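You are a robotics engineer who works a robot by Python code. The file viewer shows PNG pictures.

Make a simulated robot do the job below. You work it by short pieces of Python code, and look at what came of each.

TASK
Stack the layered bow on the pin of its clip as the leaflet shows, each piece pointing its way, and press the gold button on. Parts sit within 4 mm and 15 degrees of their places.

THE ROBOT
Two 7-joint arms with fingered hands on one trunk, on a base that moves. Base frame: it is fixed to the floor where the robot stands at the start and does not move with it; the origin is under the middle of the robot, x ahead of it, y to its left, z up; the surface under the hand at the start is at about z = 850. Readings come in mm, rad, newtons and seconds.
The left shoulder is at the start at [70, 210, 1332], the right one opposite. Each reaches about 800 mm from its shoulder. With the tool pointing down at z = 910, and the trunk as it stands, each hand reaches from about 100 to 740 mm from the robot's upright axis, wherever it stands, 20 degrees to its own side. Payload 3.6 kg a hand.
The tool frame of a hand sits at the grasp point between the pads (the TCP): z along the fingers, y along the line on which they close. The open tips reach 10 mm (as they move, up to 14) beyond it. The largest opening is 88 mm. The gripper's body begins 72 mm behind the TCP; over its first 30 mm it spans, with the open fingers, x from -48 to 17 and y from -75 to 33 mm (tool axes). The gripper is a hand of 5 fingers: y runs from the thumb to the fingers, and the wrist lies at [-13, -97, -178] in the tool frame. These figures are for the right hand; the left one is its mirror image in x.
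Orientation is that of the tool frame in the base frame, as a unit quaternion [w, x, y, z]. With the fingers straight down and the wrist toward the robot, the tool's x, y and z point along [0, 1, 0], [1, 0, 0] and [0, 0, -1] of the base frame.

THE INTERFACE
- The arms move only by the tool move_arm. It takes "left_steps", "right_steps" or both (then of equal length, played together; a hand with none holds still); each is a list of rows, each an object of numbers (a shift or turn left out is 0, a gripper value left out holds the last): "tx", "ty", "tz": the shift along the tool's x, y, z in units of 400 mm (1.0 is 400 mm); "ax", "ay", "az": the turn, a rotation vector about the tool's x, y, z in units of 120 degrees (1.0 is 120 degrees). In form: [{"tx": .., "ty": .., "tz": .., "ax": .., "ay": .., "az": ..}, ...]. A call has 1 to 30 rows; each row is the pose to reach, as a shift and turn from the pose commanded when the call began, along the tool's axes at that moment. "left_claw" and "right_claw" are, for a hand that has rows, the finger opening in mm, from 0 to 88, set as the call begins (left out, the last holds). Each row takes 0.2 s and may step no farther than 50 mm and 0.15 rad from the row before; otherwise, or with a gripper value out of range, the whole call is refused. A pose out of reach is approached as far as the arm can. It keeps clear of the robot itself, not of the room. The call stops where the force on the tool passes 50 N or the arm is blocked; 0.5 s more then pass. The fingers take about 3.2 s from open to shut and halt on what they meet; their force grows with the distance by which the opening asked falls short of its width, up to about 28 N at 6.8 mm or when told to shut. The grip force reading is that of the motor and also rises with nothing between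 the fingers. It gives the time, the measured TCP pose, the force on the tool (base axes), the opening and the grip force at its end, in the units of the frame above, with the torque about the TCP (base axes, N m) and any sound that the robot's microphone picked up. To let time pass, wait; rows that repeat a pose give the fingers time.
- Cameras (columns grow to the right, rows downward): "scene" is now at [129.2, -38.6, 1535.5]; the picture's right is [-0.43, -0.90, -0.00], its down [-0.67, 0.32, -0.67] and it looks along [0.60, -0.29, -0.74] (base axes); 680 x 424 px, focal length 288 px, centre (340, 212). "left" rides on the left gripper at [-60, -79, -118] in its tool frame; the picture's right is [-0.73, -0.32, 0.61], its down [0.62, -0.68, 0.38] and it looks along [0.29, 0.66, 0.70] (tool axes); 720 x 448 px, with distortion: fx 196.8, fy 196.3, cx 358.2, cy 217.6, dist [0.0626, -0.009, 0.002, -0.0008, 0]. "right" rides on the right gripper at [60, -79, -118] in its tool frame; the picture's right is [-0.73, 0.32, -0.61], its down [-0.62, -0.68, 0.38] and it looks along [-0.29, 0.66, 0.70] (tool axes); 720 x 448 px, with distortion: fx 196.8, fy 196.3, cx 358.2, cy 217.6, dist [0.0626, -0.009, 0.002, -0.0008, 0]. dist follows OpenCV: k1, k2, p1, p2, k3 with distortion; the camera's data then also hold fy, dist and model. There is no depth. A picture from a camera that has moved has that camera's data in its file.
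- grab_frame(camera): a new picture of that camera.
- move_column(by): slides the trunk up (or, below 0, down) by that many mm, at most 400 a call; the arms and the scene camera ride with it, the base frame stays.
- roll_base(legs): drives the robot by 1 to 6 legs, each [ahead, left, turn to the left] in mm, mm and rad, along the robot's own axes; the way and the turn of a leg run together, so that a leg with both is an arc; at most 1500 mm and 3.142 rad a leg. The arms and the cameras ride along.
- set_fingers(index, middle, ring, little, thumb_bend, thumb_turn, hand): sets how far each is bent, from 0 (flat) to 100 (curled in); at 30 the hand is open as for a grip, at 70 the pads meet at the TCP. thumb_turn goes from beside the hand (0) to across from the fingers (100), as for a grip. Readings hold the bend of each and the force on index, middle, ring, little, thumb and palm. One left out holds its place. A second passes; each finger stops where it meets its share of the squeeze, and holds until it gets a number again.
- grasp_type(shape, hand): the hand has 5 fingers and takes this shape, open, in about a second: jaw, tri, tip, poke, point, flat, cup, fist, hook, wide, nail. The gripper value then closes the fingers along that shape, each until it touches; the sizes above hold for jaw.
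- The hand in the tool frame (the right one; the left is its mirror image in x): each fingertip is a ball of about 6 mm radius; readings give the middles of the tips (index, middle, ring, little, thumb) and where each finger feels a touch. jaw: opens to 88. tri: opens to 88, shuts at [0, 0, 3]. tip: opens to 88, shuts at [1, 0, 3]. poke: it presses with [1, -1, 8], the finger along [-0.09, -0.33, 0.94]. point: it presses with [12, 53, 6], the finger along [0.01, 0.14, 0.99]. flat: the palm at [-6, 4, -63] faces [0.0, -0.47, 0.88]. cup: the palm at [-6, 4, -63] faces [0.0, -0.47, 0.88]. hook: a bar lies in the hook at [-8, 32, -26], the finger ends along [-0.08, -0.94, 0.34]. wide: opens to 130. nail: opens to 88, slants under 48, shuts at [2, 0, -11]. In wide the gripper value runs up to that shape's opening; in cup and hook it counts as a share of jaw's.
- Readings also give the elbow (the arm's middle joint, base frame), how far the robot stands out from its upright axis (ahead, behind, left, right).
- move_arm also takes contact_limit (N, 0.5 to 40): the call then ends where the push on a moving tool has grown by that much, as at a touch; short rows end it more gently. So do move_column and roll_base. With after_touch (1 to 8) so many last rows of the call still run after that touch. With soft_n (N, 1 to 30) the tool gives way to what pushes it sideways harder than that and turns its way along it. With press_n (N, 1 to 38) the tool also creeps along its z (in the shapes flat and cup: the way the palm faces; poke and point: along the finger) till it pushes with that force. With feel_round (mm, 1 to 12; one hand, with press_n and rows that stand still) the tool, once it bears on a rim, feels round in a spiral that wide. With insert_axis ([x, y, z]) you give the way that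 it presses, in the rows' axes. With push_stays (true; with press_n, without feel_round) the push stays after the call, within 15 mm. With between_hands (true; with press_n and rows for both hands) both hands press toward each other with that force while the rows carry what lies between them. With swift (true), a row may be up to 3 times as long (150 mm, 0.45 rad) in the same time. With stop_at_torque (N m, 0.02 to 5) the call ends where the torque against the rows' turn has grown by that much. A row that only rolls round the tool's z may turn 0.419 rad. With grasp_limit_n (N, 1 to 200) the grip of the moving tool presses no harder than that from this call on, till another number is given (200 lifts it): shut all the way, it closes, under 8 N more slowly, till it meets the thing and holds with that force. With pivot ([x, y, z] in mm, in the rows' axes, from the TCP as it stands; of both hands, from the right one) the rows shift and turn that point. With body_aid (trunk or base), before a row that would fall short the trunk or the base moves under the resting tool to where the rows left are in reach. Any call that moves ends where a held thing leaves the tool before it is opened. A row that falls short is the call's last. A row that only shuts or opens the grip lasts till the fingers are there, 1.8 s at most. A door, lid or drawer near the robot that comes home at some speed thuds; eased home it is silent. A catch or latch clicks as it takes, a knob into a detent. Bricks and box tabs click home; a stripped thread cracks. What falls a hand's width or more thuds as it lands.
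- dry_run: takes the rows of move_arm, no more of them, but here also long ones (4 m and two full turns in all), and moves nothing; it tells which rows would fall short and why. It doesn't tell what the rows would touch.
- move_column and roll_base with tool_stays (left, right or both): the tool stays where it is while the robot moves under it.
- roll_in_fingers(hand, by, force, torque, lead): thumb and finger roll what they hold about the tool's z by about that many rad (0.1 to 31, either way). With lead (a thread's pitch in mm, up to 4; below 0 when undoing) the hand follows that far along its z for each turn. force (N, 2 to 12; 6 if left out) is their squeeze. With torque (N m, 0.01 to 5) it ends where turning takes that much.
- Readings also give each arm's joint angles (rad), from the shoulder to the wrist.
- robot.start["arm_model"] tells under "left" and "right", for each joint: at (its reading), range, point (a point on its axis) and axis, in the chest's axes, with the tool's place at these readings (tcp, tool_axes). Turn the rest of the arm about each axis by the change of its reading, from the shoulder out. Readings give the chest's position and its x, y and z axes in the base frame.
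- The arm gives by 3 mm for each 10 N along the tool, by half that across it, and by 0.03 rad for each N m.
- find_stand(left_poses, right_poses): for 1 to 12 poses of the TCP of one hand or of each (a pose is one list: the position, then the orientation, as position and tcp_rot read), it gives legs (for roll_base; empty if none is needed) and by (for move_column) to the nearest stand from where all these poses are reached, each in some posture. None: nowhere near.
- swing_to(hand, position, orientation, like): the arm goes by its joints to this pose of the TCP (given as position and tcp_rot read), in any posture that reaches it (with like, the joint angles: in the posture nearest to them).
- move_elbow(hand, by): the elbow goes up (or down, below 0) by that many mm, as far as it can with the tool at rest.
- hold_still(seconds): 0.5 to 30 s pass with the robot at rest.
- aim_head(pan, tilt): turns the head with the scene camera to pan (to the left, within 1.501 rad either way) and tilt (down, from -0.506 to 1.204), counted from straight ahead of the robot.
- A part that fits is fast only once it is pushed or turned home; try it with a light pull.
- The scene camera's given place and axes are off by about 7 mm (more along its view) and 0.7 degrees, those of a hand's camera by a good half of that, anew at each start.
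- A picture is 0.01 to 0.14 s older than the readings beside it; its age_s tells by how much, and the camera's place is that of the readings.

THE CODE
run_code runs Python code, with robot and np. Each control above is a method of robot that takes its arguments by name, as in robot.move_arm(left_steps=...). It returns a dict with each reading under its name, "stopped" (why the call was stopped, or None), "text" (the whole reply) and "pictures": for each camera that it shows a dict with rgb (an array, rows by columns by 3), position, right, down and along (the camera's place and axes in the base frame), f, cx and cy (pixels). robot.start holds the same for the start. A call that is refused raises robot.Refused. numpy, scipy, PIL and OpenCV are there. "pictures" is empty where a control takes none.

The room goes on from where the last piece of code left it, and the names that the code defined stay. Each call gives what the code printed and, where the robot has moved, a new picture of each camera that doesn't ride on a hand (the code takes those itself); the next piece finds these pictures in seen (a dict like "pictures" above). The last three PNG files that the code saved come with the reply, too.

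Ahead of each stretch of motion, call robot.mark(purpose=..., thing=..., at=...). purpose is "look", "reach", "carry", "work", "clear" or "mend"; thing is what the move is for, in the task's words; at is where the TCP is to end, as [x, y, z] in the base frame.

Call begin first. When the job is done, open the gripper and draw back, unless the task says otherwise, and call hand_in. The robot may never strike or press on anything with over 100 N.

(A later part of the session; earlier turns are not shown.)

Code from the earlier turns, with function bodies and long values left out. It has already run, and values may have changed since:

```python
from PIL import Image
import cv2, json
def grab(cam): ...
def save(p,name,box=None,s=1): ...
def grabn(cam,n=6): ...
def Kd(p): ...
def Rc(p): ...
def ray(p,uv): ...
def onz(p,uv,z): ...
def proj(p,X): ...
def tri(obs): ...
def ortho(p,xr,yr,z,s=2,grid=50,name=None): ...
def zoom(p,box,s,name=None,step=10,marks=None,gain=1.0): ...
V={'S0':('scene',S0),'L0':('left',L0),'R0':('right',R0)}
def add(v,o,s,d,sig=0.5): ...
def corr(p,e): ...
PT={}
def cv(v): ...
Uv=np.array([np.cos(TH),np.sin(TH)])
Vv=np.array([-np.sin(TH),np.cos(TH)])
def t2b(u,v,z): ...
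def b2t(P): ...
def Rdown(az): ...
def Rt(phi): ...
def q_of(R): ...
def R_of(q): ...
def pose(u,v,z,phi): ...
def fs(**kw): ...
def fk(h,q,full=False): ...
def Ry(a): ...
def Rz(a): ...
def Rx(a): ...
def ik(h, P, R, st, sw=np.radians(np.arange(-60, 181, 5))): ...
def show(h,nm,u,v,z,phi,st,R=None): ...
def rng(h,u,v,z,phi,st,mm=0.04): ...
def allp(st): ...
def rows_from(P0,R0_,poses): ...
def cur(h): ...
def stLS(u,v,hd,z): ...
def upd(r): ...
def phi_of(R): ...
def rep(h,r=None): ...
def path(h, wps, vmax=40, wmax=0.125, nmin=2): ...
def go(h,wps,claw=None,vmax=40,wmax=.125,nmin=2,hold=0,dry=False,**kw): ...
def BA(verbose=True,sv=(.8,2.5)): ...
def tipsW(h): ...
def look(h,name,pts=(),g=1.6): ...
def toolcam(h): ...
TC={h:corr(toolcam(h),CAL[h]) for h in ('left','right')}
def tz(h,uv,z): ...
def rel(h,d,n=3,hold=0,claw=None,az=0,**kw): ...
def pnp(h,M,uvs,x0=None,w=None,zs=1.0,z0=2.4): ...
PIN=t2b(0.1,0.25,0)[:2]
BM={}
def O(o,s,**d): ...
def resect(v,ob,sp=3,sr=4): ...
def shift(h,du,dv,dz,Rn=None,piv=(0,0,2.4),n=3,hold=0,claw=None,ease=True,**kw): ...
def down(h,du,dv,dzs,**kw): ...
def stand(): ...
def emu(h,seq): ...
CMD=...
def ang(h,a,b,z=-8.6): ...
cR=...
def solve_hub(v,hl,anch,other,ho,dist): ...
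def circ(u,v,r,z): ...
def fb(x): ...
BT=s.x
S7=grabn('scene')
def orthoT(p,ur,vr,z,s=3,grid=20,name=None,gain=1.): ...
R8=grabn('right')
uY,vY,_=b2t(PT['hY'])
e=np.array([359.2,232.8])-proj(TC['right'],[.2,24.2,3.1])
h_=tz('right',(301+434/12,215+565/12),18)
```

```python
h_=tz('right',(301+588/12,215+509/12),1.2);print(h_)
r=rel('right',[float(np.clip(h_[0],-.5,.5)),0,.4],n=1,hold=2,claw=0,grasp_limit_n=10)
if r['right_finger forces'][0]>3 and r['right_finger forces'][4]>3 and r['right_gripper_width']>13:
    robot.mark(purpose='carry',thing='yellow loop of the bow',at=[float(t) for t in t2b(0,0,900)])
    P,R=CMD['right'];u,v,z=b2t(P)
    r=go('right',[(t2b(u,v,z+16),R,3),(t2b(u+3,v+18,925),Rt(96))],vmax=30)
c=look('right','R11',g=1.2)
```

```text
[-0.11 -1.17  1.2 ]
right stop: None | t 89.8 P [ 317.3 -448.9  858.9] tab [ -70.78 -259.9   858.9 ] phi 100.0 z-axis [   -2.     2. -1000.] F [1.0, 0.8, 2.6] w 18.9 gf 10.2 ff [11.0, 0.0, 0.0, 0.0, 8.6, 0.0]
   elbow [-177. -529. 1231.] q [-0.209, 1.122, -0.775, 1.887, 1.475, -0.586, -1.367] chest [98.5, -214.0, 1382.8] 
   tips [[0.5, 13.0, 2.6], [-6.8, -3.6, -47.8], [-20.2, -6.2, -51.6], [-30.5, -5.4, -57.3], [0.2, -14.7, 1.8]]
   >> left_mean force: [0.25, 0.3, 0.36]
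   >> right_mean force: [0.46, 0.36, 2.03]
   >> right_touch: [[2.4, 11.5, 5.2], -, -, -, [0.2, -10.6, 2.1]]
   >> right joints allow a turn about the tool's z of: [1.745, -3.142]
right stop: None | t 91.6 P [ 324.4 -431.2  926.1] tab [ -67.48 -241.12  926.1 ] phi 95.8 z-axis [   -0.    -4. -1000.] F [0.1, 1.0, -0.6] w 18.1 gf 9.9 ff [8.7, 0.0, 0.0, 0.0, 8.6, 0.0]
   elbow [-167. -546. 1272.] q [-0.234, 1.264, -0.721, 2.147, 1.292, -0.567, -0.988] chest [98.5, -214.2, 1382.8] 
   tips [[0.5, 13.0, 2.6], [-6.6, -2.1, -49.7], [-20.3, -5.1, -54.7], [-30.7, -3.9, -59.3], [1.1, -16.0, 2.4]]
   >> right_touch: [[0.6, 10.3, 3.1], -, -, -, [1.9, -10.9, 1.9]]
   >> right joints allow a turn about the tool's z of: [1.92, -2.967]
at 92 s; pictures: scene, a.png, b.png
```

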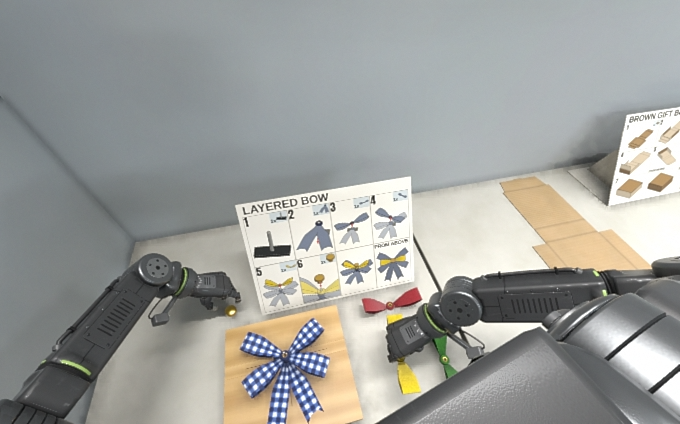

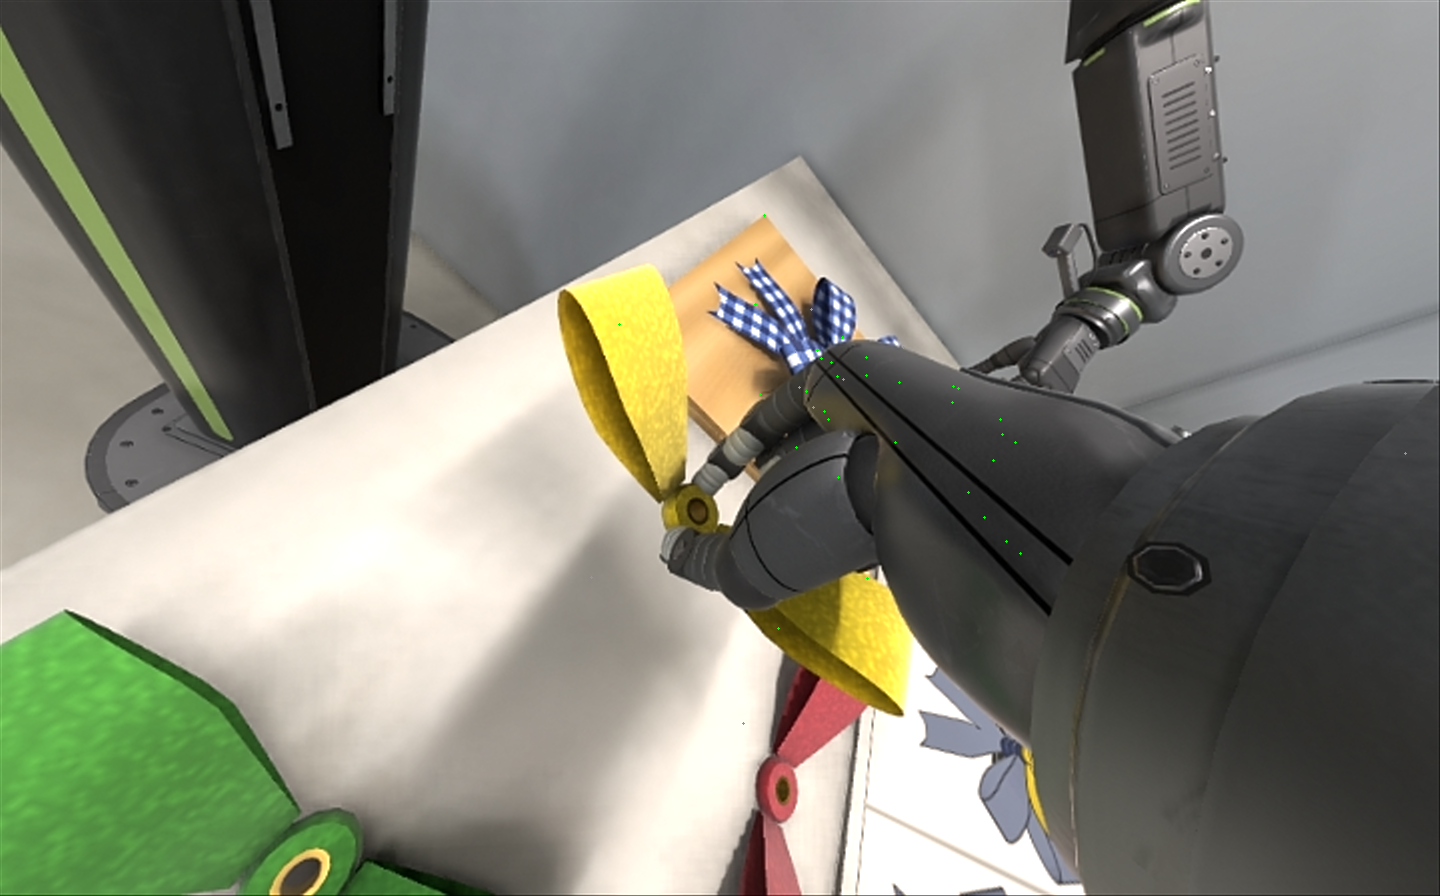

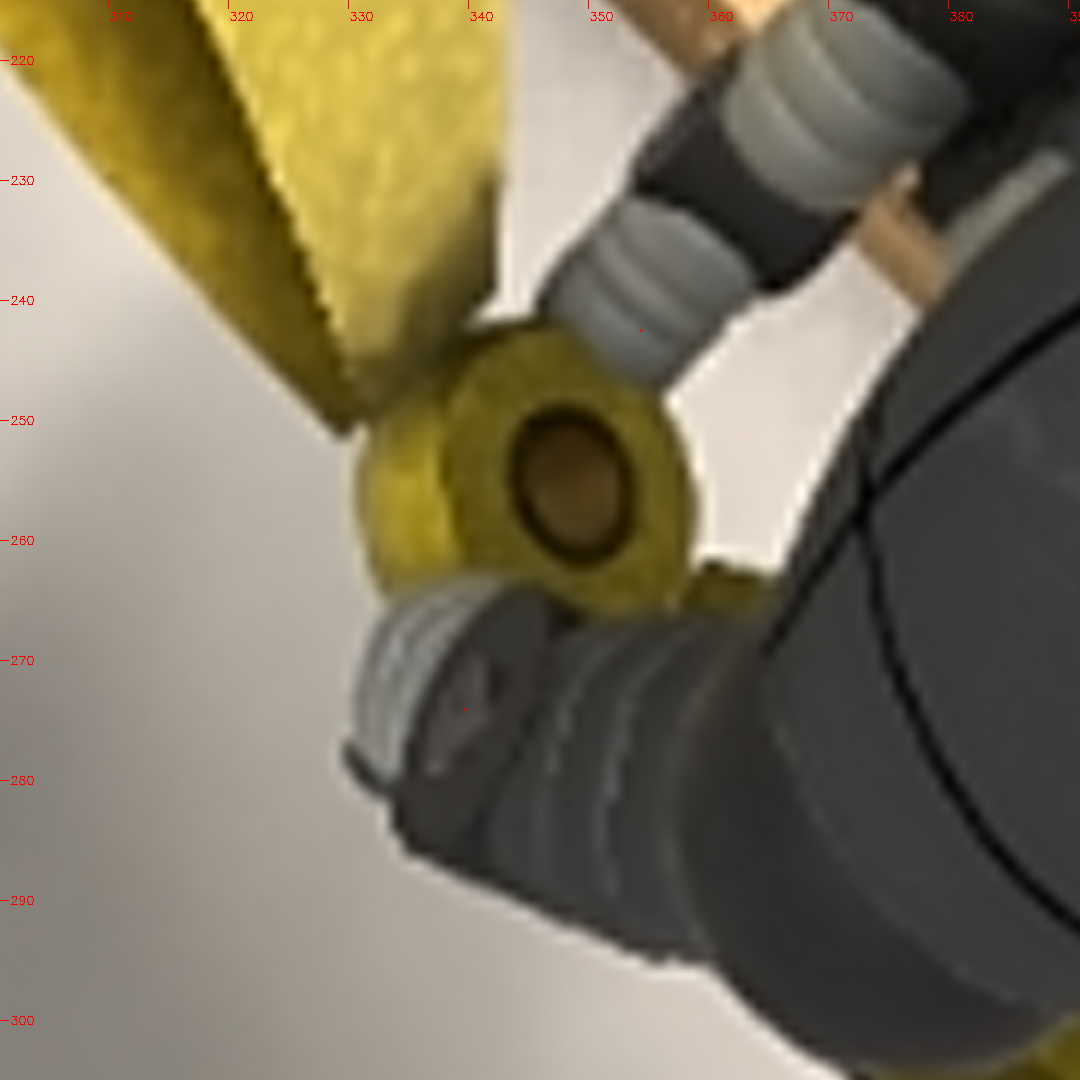

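```python
a0=ang('right',(539,315),(915,701),-32);a1=ang('right',(560,291),(903,715),-32);print(a0,a1)
hb=tz('right',(301+572/12,215+485/12),1.2);print(hb)
Rg=Rt(a1);Pg=t2b(0,0,927)-Rg@hb
CMD['right']=(cur('right')[0]*.5+CMD['right'][0]*.5,CMD['right'][1])
r=go('right',[(t2b(-25,-115,938),Rt(55)),(Pg,Rg)],vmax=34)
c=look('right','R12',[t2b(0,0,910)],g=1.3)
L27=grabn('left');V['L27']=('left',L27);zoom(L27,(350,0,560,180),6,'c.png',10,gain=1.2);
```

```text
[ 77.41  -4.52 -32.  ] [-77.55 -27.28 -32.  ] 156.61896008519915 [ -0.07 -15.9  -32.  ]
[ 78.88   6.38 -32.  ] [-71.43 -33.38 -32.  ] 155.48180227141376 [  3.72 -13.5  -32.  ]
8.358068483982649 14.817839015160857
[ 1.53 -0.51  1.2 ]
right stop: None | t 95.7 P [ 439.5 -211.7  928.2] tab [ -0.11  -2.6  928.2 ] phi 14.8 z-axis [    4.    -1. -1000.] F [0.0, -0.2, -1.3] w 16.6 gf 10.2 ff [8.8, 0.0, 0.0, 0.1, 8.7, 0.0]
   elbow [-280. -265. 1076.] q [-0.25, 0.016, -0.686, 1.967, -0.524, -1.223, 0.632] chest [98.1, -211.9, 1382.6] 
   tips [[0.0, 13.3, 2.7], [-6.6, -2.1, -49.7], [-22.1, -4.4, -54.7], [-30.7, -3.9, -59.3], [1.6, -14.3, 2.5]]
   >> right_touch: [[0.3, 10.7, 4.0], -, -, -, [1.1, -9.7, 2.1]]
   >> right joints allow a turn about the tool's z of: [0.175, -4.712]
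at 96 s; pictures: scene, a.png, b.png, c.png
```

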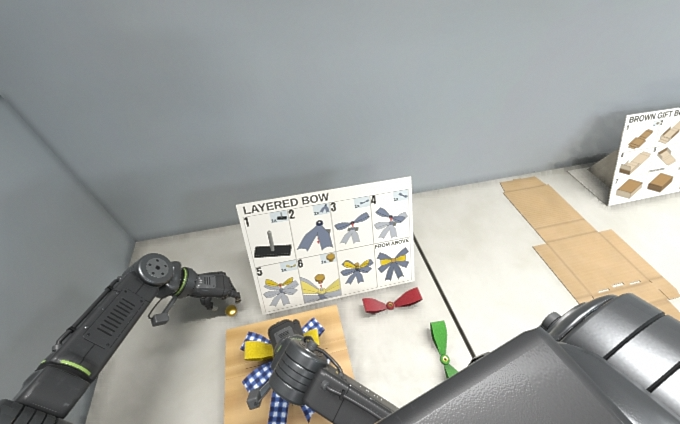

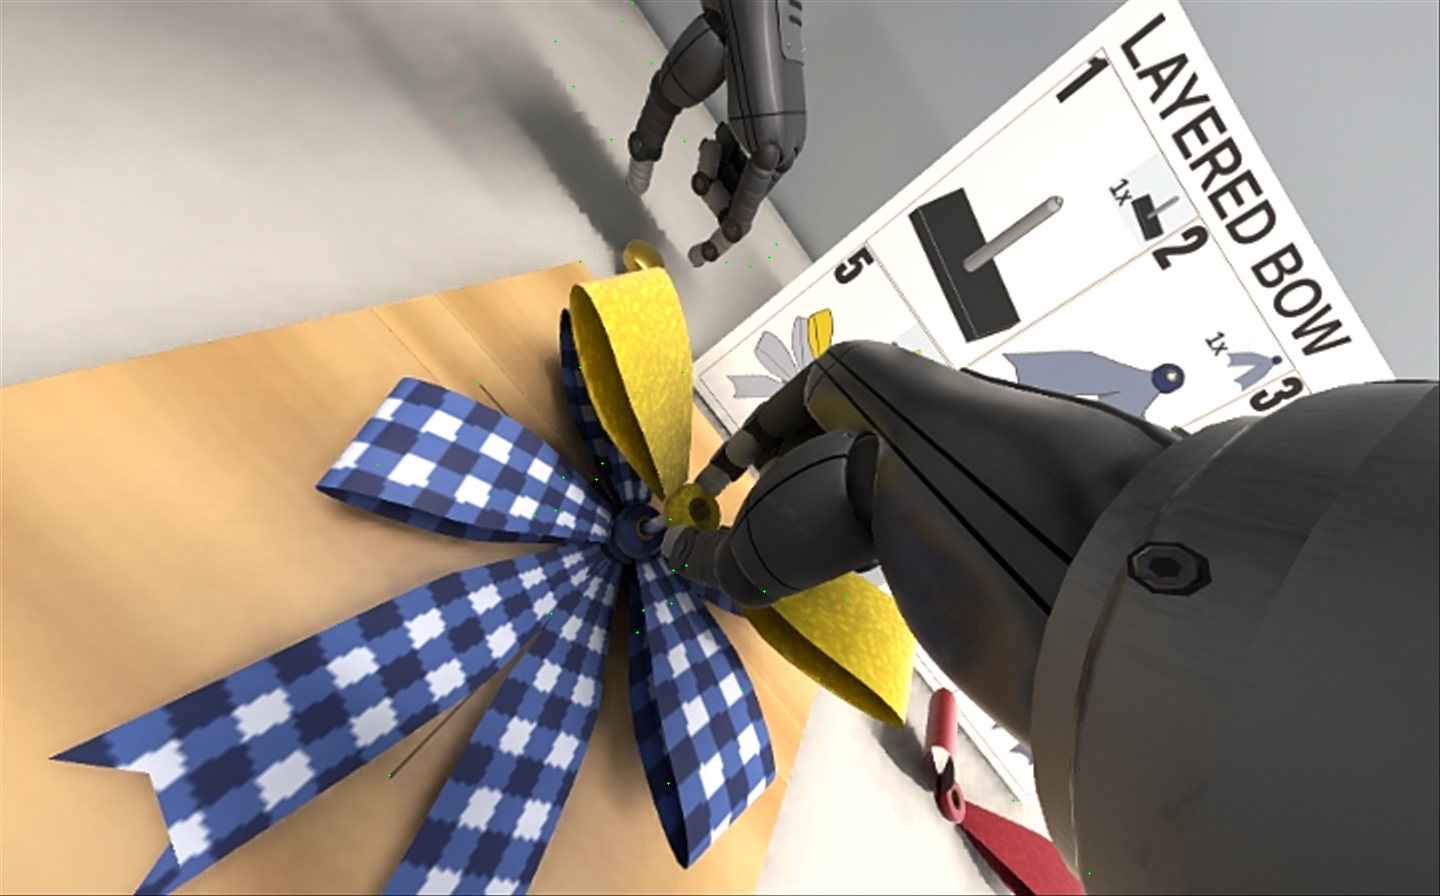

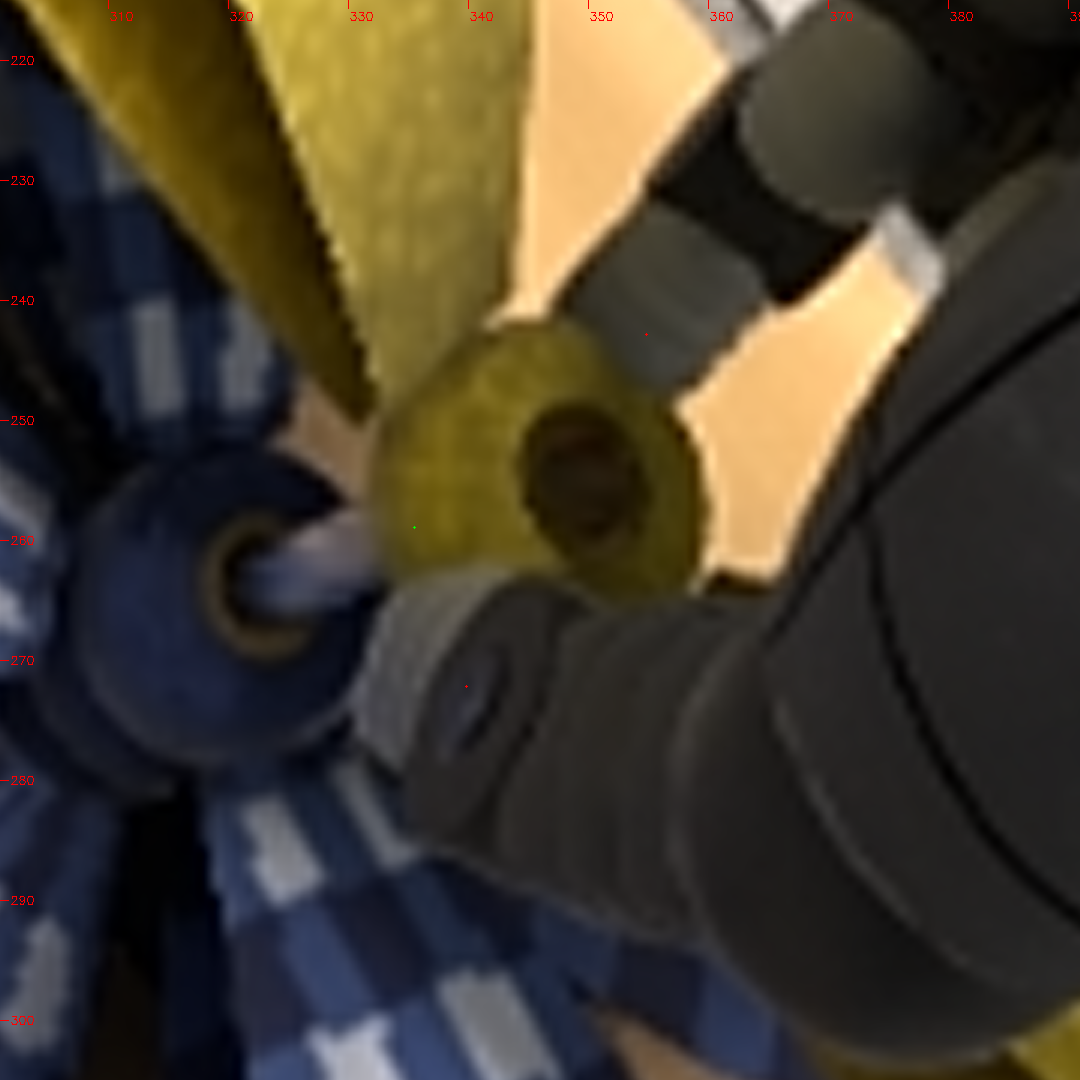

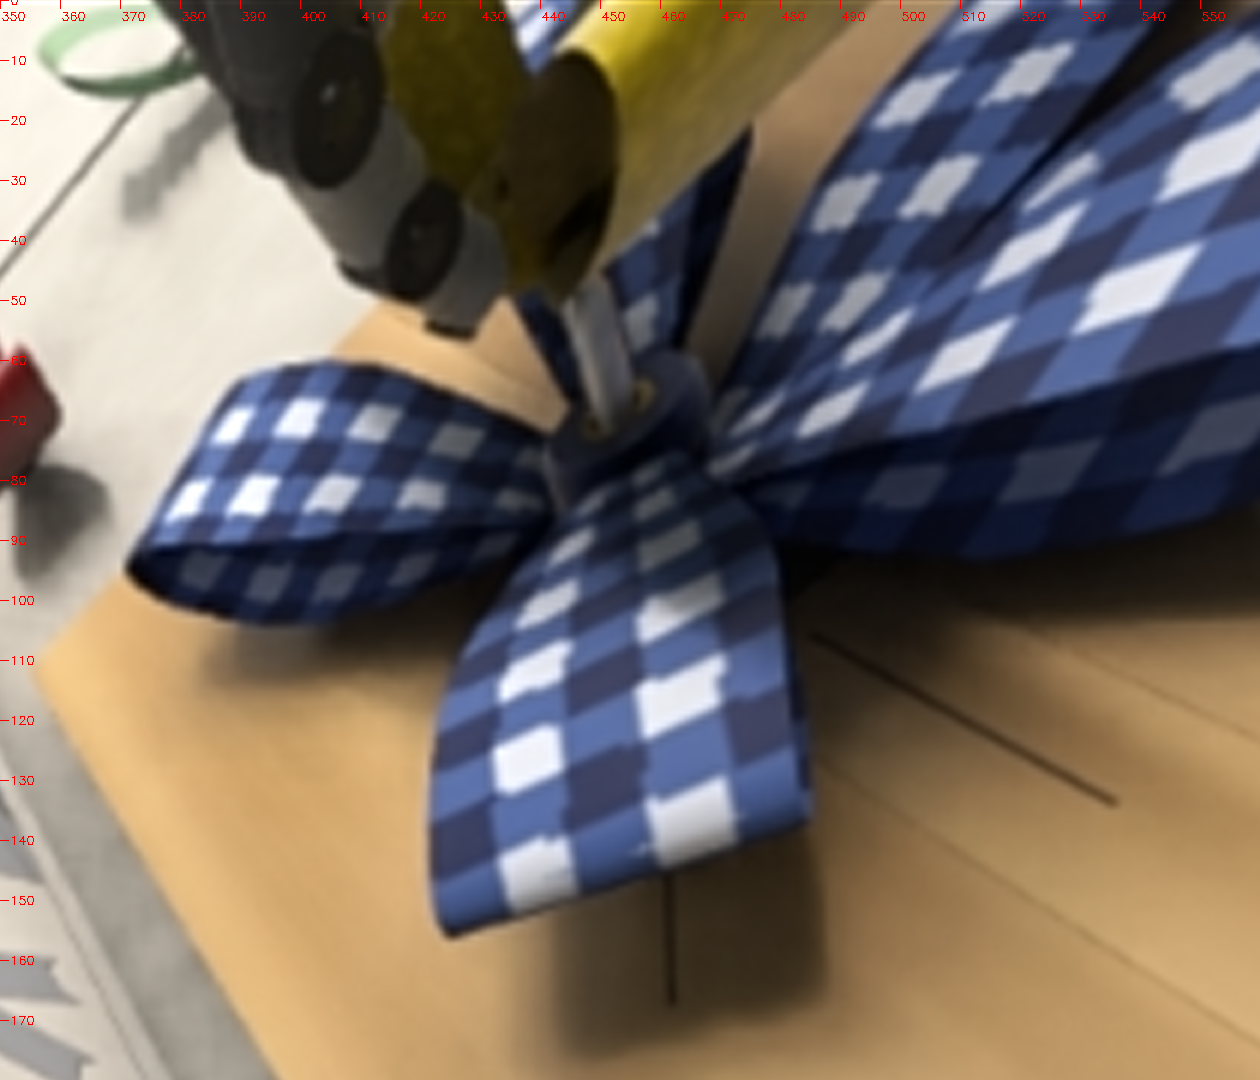

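```python
cL27=resect('L27',{**O((350,0),6,o150=(672,1006),i180=(810,633),o180=(1118,805),bFR=(27,669)),**O((0,0),2,bFL=(890,508))})
c25=resect('L25',O((0,0),2,o270=(1000,779),bFR=(863,268),o0=(948,403)))
X3,e=tri([(c25,(325+768/12,215+645/12)),(cR,(265+726/10,110+561/10)),(cL27,(350+617/6,410/6))]);print('hub3',b2t(X3),e);BM['h3']=X3
p=V['R12'][1]
ims=[zoom(p,(x-15,y-15,x+15,y+15),12,None,5,gain=1.2) for x,y in [(195,388),(241,193),(291,131),(322,264)]]
Image.fromarray(np.hstack(ims)).save('a.png')
zoom(L27,(395,10,475,80),14,'b.png',10,gain=2.2);
S8=grabn('scene');V['S8']=('scene',S8);zoom(S8,(220,300,350,390),10,'c.png',10);
```

```text
L27 shift [-0.55 -0.21  1.36 -1.1   0.51 11.16] res {'o150': (0.5, 0.3), 'i180': (0.3, 0.3), 'o180': (0.2, -0.1), 'bFR': (-0.4, 0.2), 'bFL': (-1.4, -0.5)}
L25 shift [-1.4   0.6   0.74 -2.22 -1.22 -0.91] res {'o270': (-0.2, 0.0), 'bFR': (-0.7, 0.3), 'o0': (1.0, -0.2)}
hub3 [  0.49   1.2  889.02] [array([0. , 0.2]), array([-0.,  0.]), array([-0.1, -0. ])]
at 96 s; pictures: a.png, b.png, c.png
```

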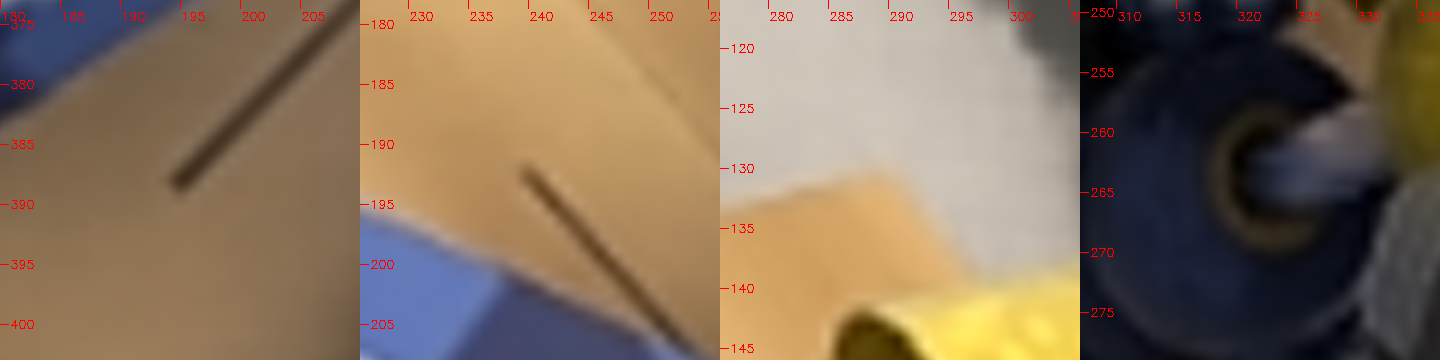

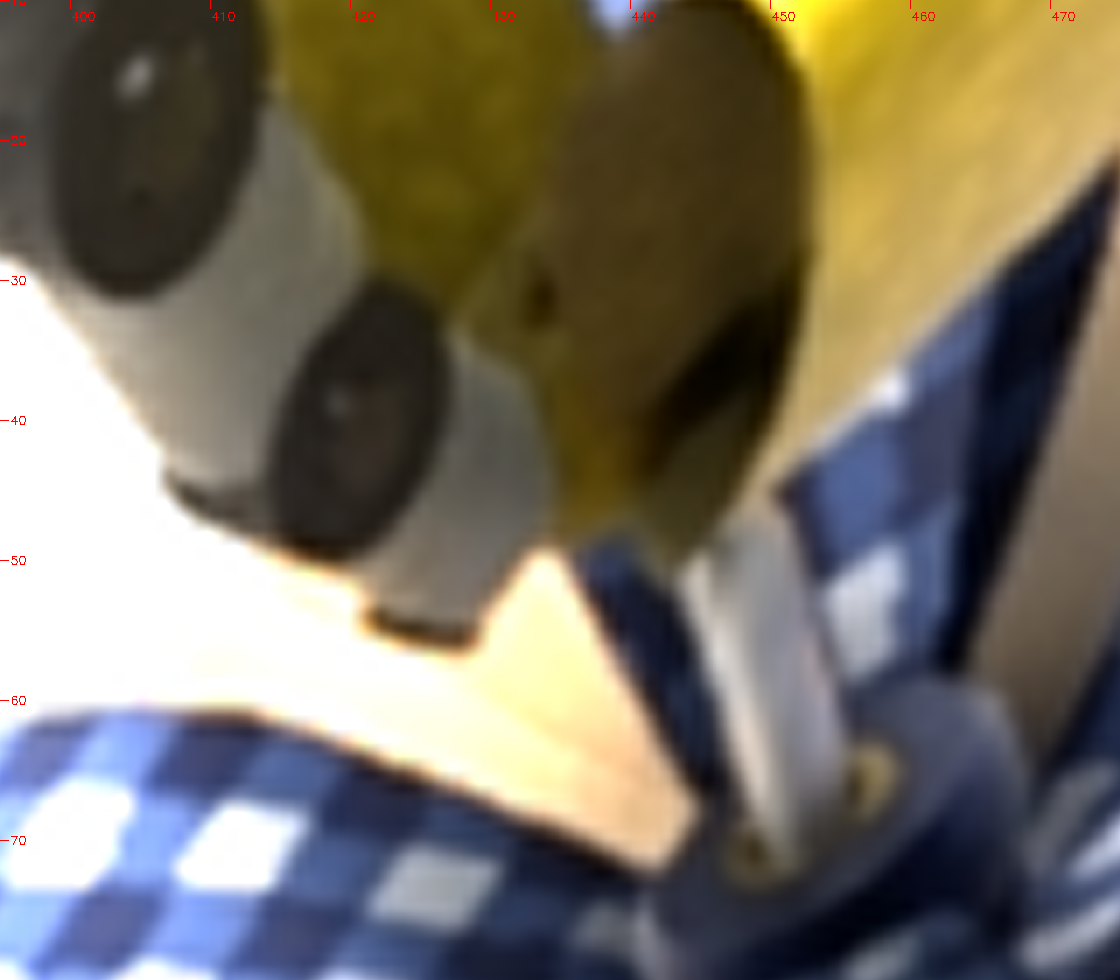

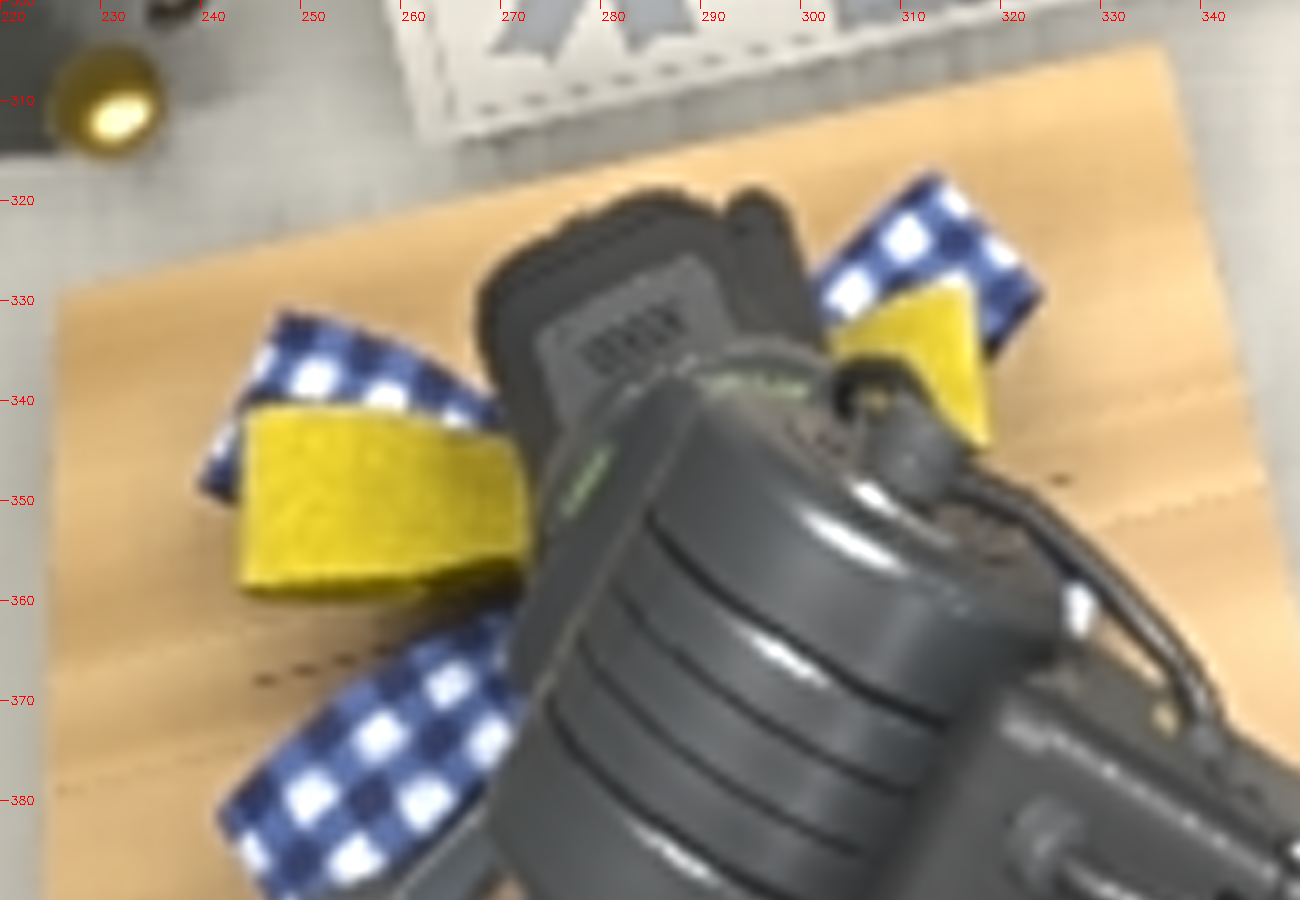

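```python
ob=dict(o270=np.array([180+173/12,373+189/12]),o180=np.array([226+163/12,178+168/12]),bFL=np.array([276+176/12,116+164/12]),h3=np.array([301+261/12,215+585/12]))
cR12=resect('R12',ob)
hr=np.array([301+584/12,215+477/12]);d=np.linalg.norm(tz('right',hr,1.2)-TC['right']['position'])
for dd in (-1.5,0,1.5):
    X=cR12['position']+(d+dd)*ray(cR12,hr);print(b2t(X),'in left zoom',(proj(cL27,X)-[395,10])*14)
cS8=resect('S8',O((220,300),10,bFL=(55,290),bFR=(1167,38),o180=(250,684),o0=(1076,477)))
E=np.array([b2t(onz(cS8,np.array(q)/10+[220,300],960)) for q in [(241,408),(238,590),(972,272),(993,450)]]);print(E,E.mean(0))
print(ang('right',(571,286),(901,726),-32))
```

```text
R12 shift [-0.45 -0.17  1.48 -0.25 -2.7  -3.03] res {'o270': (0.1, 0.1), 'o180': (0.0, -0.4), 'bFL': (-0.2, 0.2), 'h3': (-0.1, 0.1)}
[  0.65  -1.17 926.25] in left zoom [608.18 210.49]
[  1.53  -1.51 925.09] in left zoom [597.65 246.37]
[  2.41  -1.85 923.92] in left zoom [587.31 281.61]
S8 shift [-0.77  1.9   2.7  -1.39 -0.37 -0.81] res {'bFL': (0.2, 0.2), 'bFR': (-0.2, 0.1), 'o180': (0.0, -0.1), 'o0': (-0.0, -0.1)}
[[ 24.59  73.13 960.  ]
 [-10.73  74.32 960.  ]
 [ 16.98 -79.09 960.  ]
 [-19.46 -76.78 960.  ]] [  2.84  -2.1  960.  ]
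[ 78.25  10.51 -32.  ] [-70.45 -36.47 -32.  ] 155.9430653015202 [  3.9  -12.98 -32.  ]
17.533552263013597
at 96 s; pictures: none, as the robot has not moved
```

```python
def down2(h,du,dv,dphi,dzs,**kw):
    P,R=CMD[h];ps=[]
    for i,z in enumerate(dzs):
        t=min(1,(i+1)/2);ps.append((P+np.r_[t*(du*Uv+dv*Vv),-z],Rz(np.radians(dphi*t))@R))
    r=upd(robot.move_arm(**{h+'_steps':rows_from(P,R,ps)},**kw));Pn=ps[-1][0].copy()
    if r['stopped'] or 'press_n' in kw: Pn[2]=cur(h)[0][2]
    CMD[h]=(Pn,ps[-1][1]);rep(h,r);return r
r=down2('right',-.9,1.4,2.5,[1,2.5,4.5,6.5,9,12,16,20,23,25.5,26.5],contact_limit=2.5)
c=look('right','R13',[t2b(0,0,910)],g=1.3)
L28=grabn('left');zoom(L28,(350,0,560,180),6,'c.png',10,gain=1.4);
```

```text
right stop: None | t 98.3 P [ 439.6 -209.8  901.6] tab [ -0.41  -0.72 901.6 ] phi 17.0 z-axis [    3.    -3. -1000.] F [-0.1, 0.5, 0.1] w 16.2 gf 9.8 ff [8.7, 0.0, 0.0, 0.1, 8.7, 0.1]
   elbow [-278. -271. 1078.] q [-0.243, 0.033, -0.684, 1.885, -0.504, -1.138, 0.644] chest [98.1, -211.8, 1382.6] 
   tips [[0.0, 13.3, 2.7], [-6.6, -2.1, -49.7], [-22.1, -4.4, -54.7], [-30.7, -3.9, -59.3], [-1.4, -13.8, 1.7]]
   >> right_touch: [[0.0, 11.3, 3.2], -, -, -, [0.3, -10.2, 1.9]]
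   >> right joints allow a turn about the tool's z of: [0.349, -4.712]
at 98 s; pictures: scene, a.png, b.png, c.png
```

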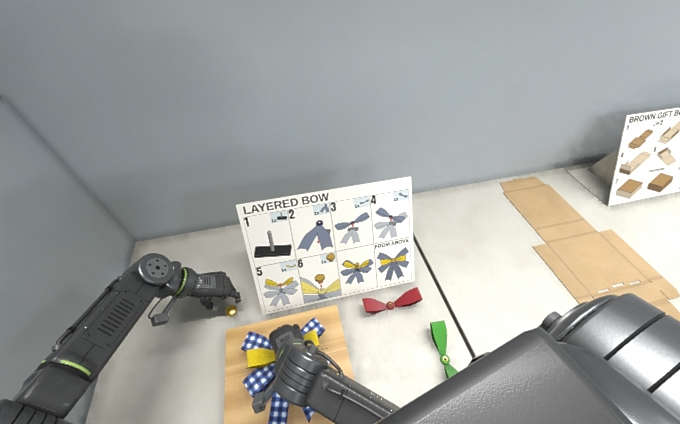

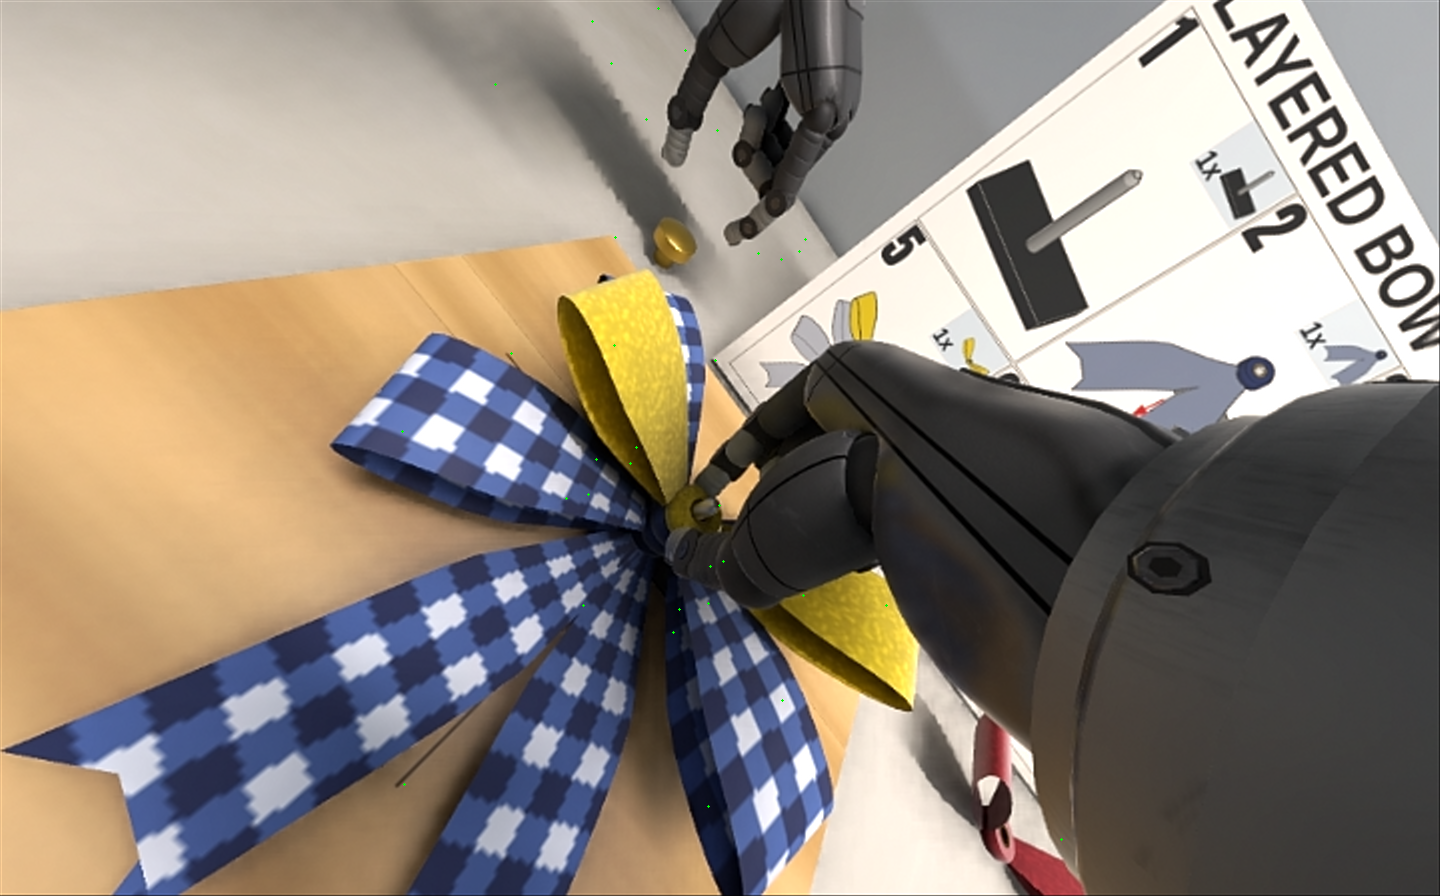

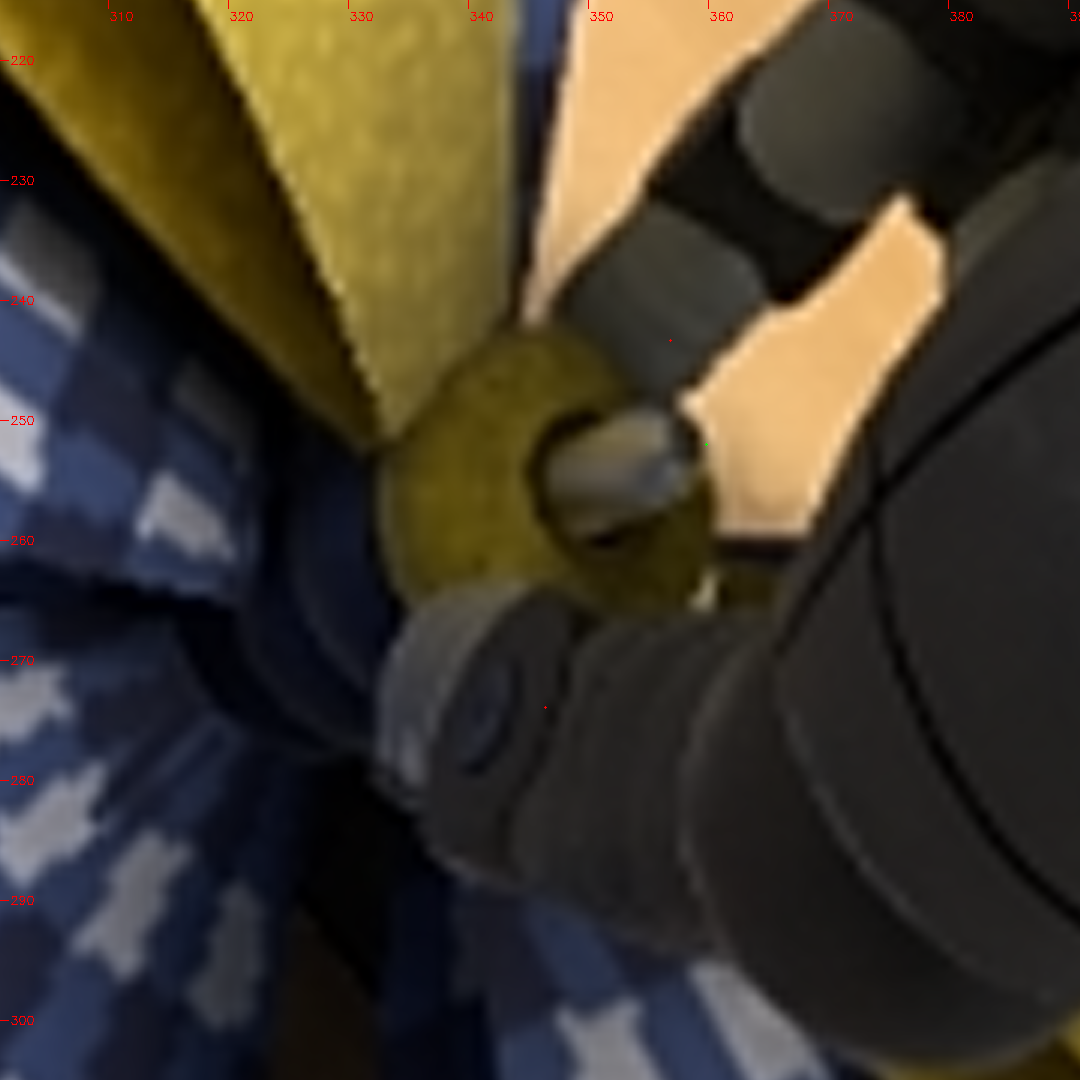

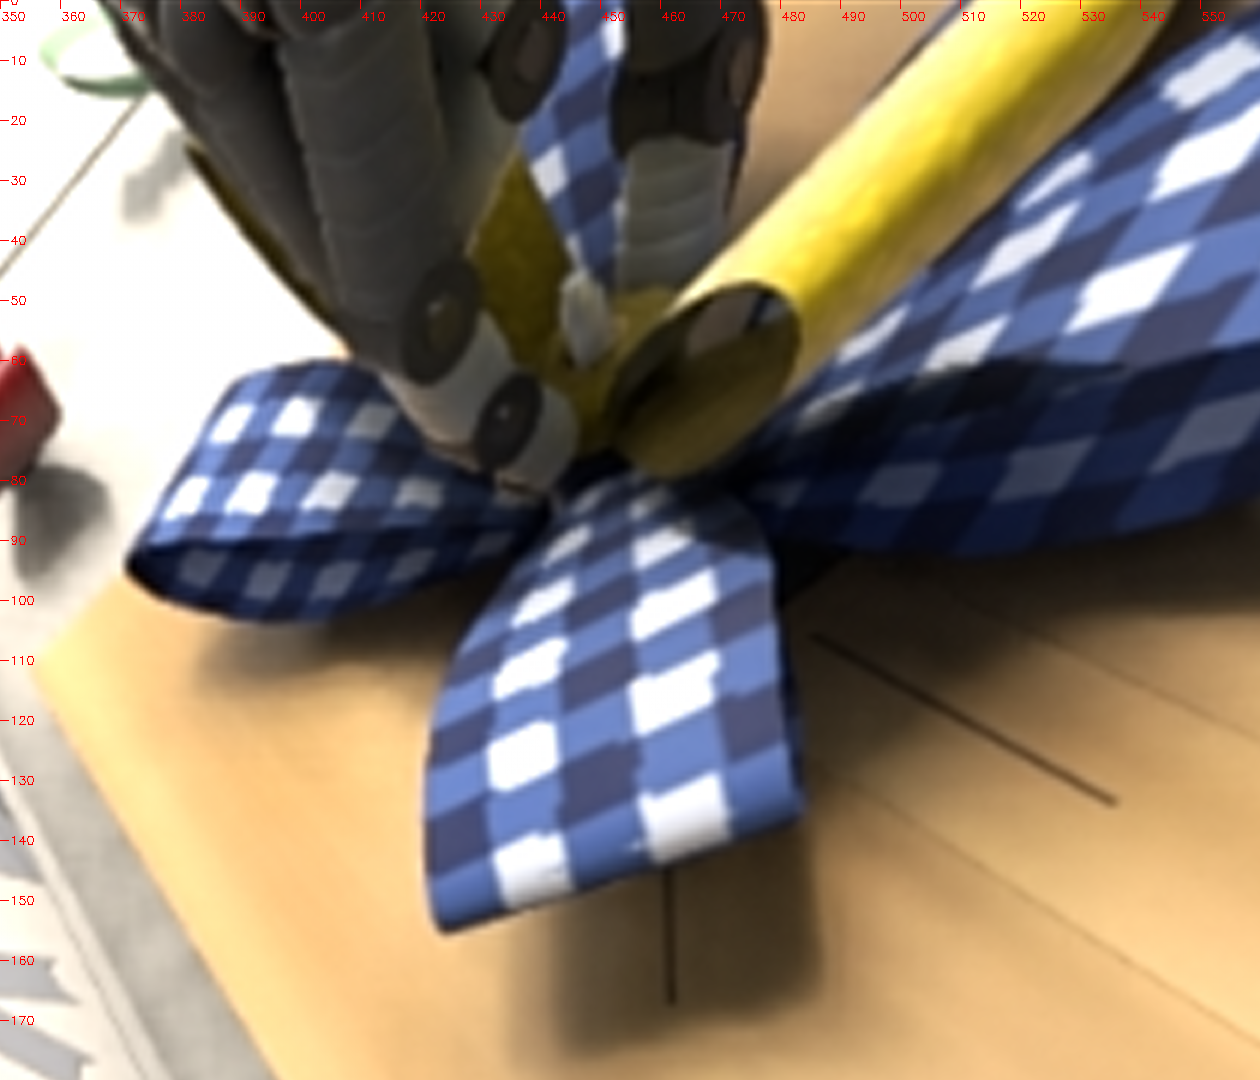

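```python
robot.mark(purpose='clear',thing='yellow loop of the bow',at=[float(t) for t in t2b(-95,-195,935)])
r=shift('right',0,0,0,n=1,claw=37)
P,R=CMD['right'];u,v,z=b2t(P)
r=go('right',[(t2b(u,v,z+30),R,1.8),(t2b(u-15,v-15,958),Rt(21)),(t2b(-60,-125,958),Rt(33)),(t2b(-95,-195,935),Rt(40))],vmax=34)
R14=grabn('right');V['R14']=('right',R14);uv=proj(cv('R14'),t2b(0,0,905));print(uv)
zoom(R14,(0,0,720,448),2,'a.png',0,gain=1.2,marks=[proj(cv('R14'),BM[k]) for k in BM])
S9=grabn('scene');V['S9']=('scene',S9);cc=dict(cS8);cc['rgb']=S9['rgb'];orthoT(cc,(-140,110),(-140,140),900,4,20,'b.png')
L29=grabn('left');V['L29']=('left',L29);zoom(L29,(340,215,430,305),12,'c.png',10,gain=1.2);
```

```text
right stop: None | t 99.9 P [ 439.4 -209.6  901.5] tab [ -0.65  -0.57 901.5 ] phi 17.0 z-axis [    3.    -3. -1000.] F [0.9, 0.1, 0.0] w 36.4 gf 0.0 ff [0.1, 0.0, 0.0, 0.0, 0.1, 0.0]
   elbow [-278. -271. 1078.] q [-0.244, 0.033, -0.684, 1.885, -0.506, -1.136, 0.644] chest [98.1, -211.8, 1382.6] 
   tips [[-0.4, 24.8, 3.8], [-7.0, -2.4, -40.9], [-21.2, -6.2, -47.4], [-30.4, -7.0, -51.8], [0.3, -25.2, 2.1]]
   >> left_mean force: [0.16, 0.21, -0.03]
   >> right_mean force: [-0.03, -0.09, 0.02]
   >> right joints allow a turn about the tool's z of: [0.349, -4.712]
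right stop: None | t 103.1 P [ 306.  -381.9  935. ] tab [ -95.65 -196.67  935.  ] phi 39.9 z-axis [    0.     4. -1000.] F [-1.0, -0.1, 0.1] w 36.8 gf 0.0 ff [0.0, 0.0, 0.1, 0.0, 0.1, 0.0]
   elbow [-307. -507. 1211.] q [-0.773, 0.827, -0.41, 2.384, -0.103, -0.74, 0.522] chest [96.5, -214.0, 1380.9] 
   tips [[-0.4, 24.8, 3.8], [-7.0, -2.4, -40.9], [-21.2, -6.2, -47.4], [-31.1, -7.0, -51.4], [0.3, -25.2, 2.1]]
   >> right joints allow a turn about the tool's z of: [1.047, -4.189]
[339.89 106.11]
at 103 s; pictures: scene, a.png, b.png, c.png
```

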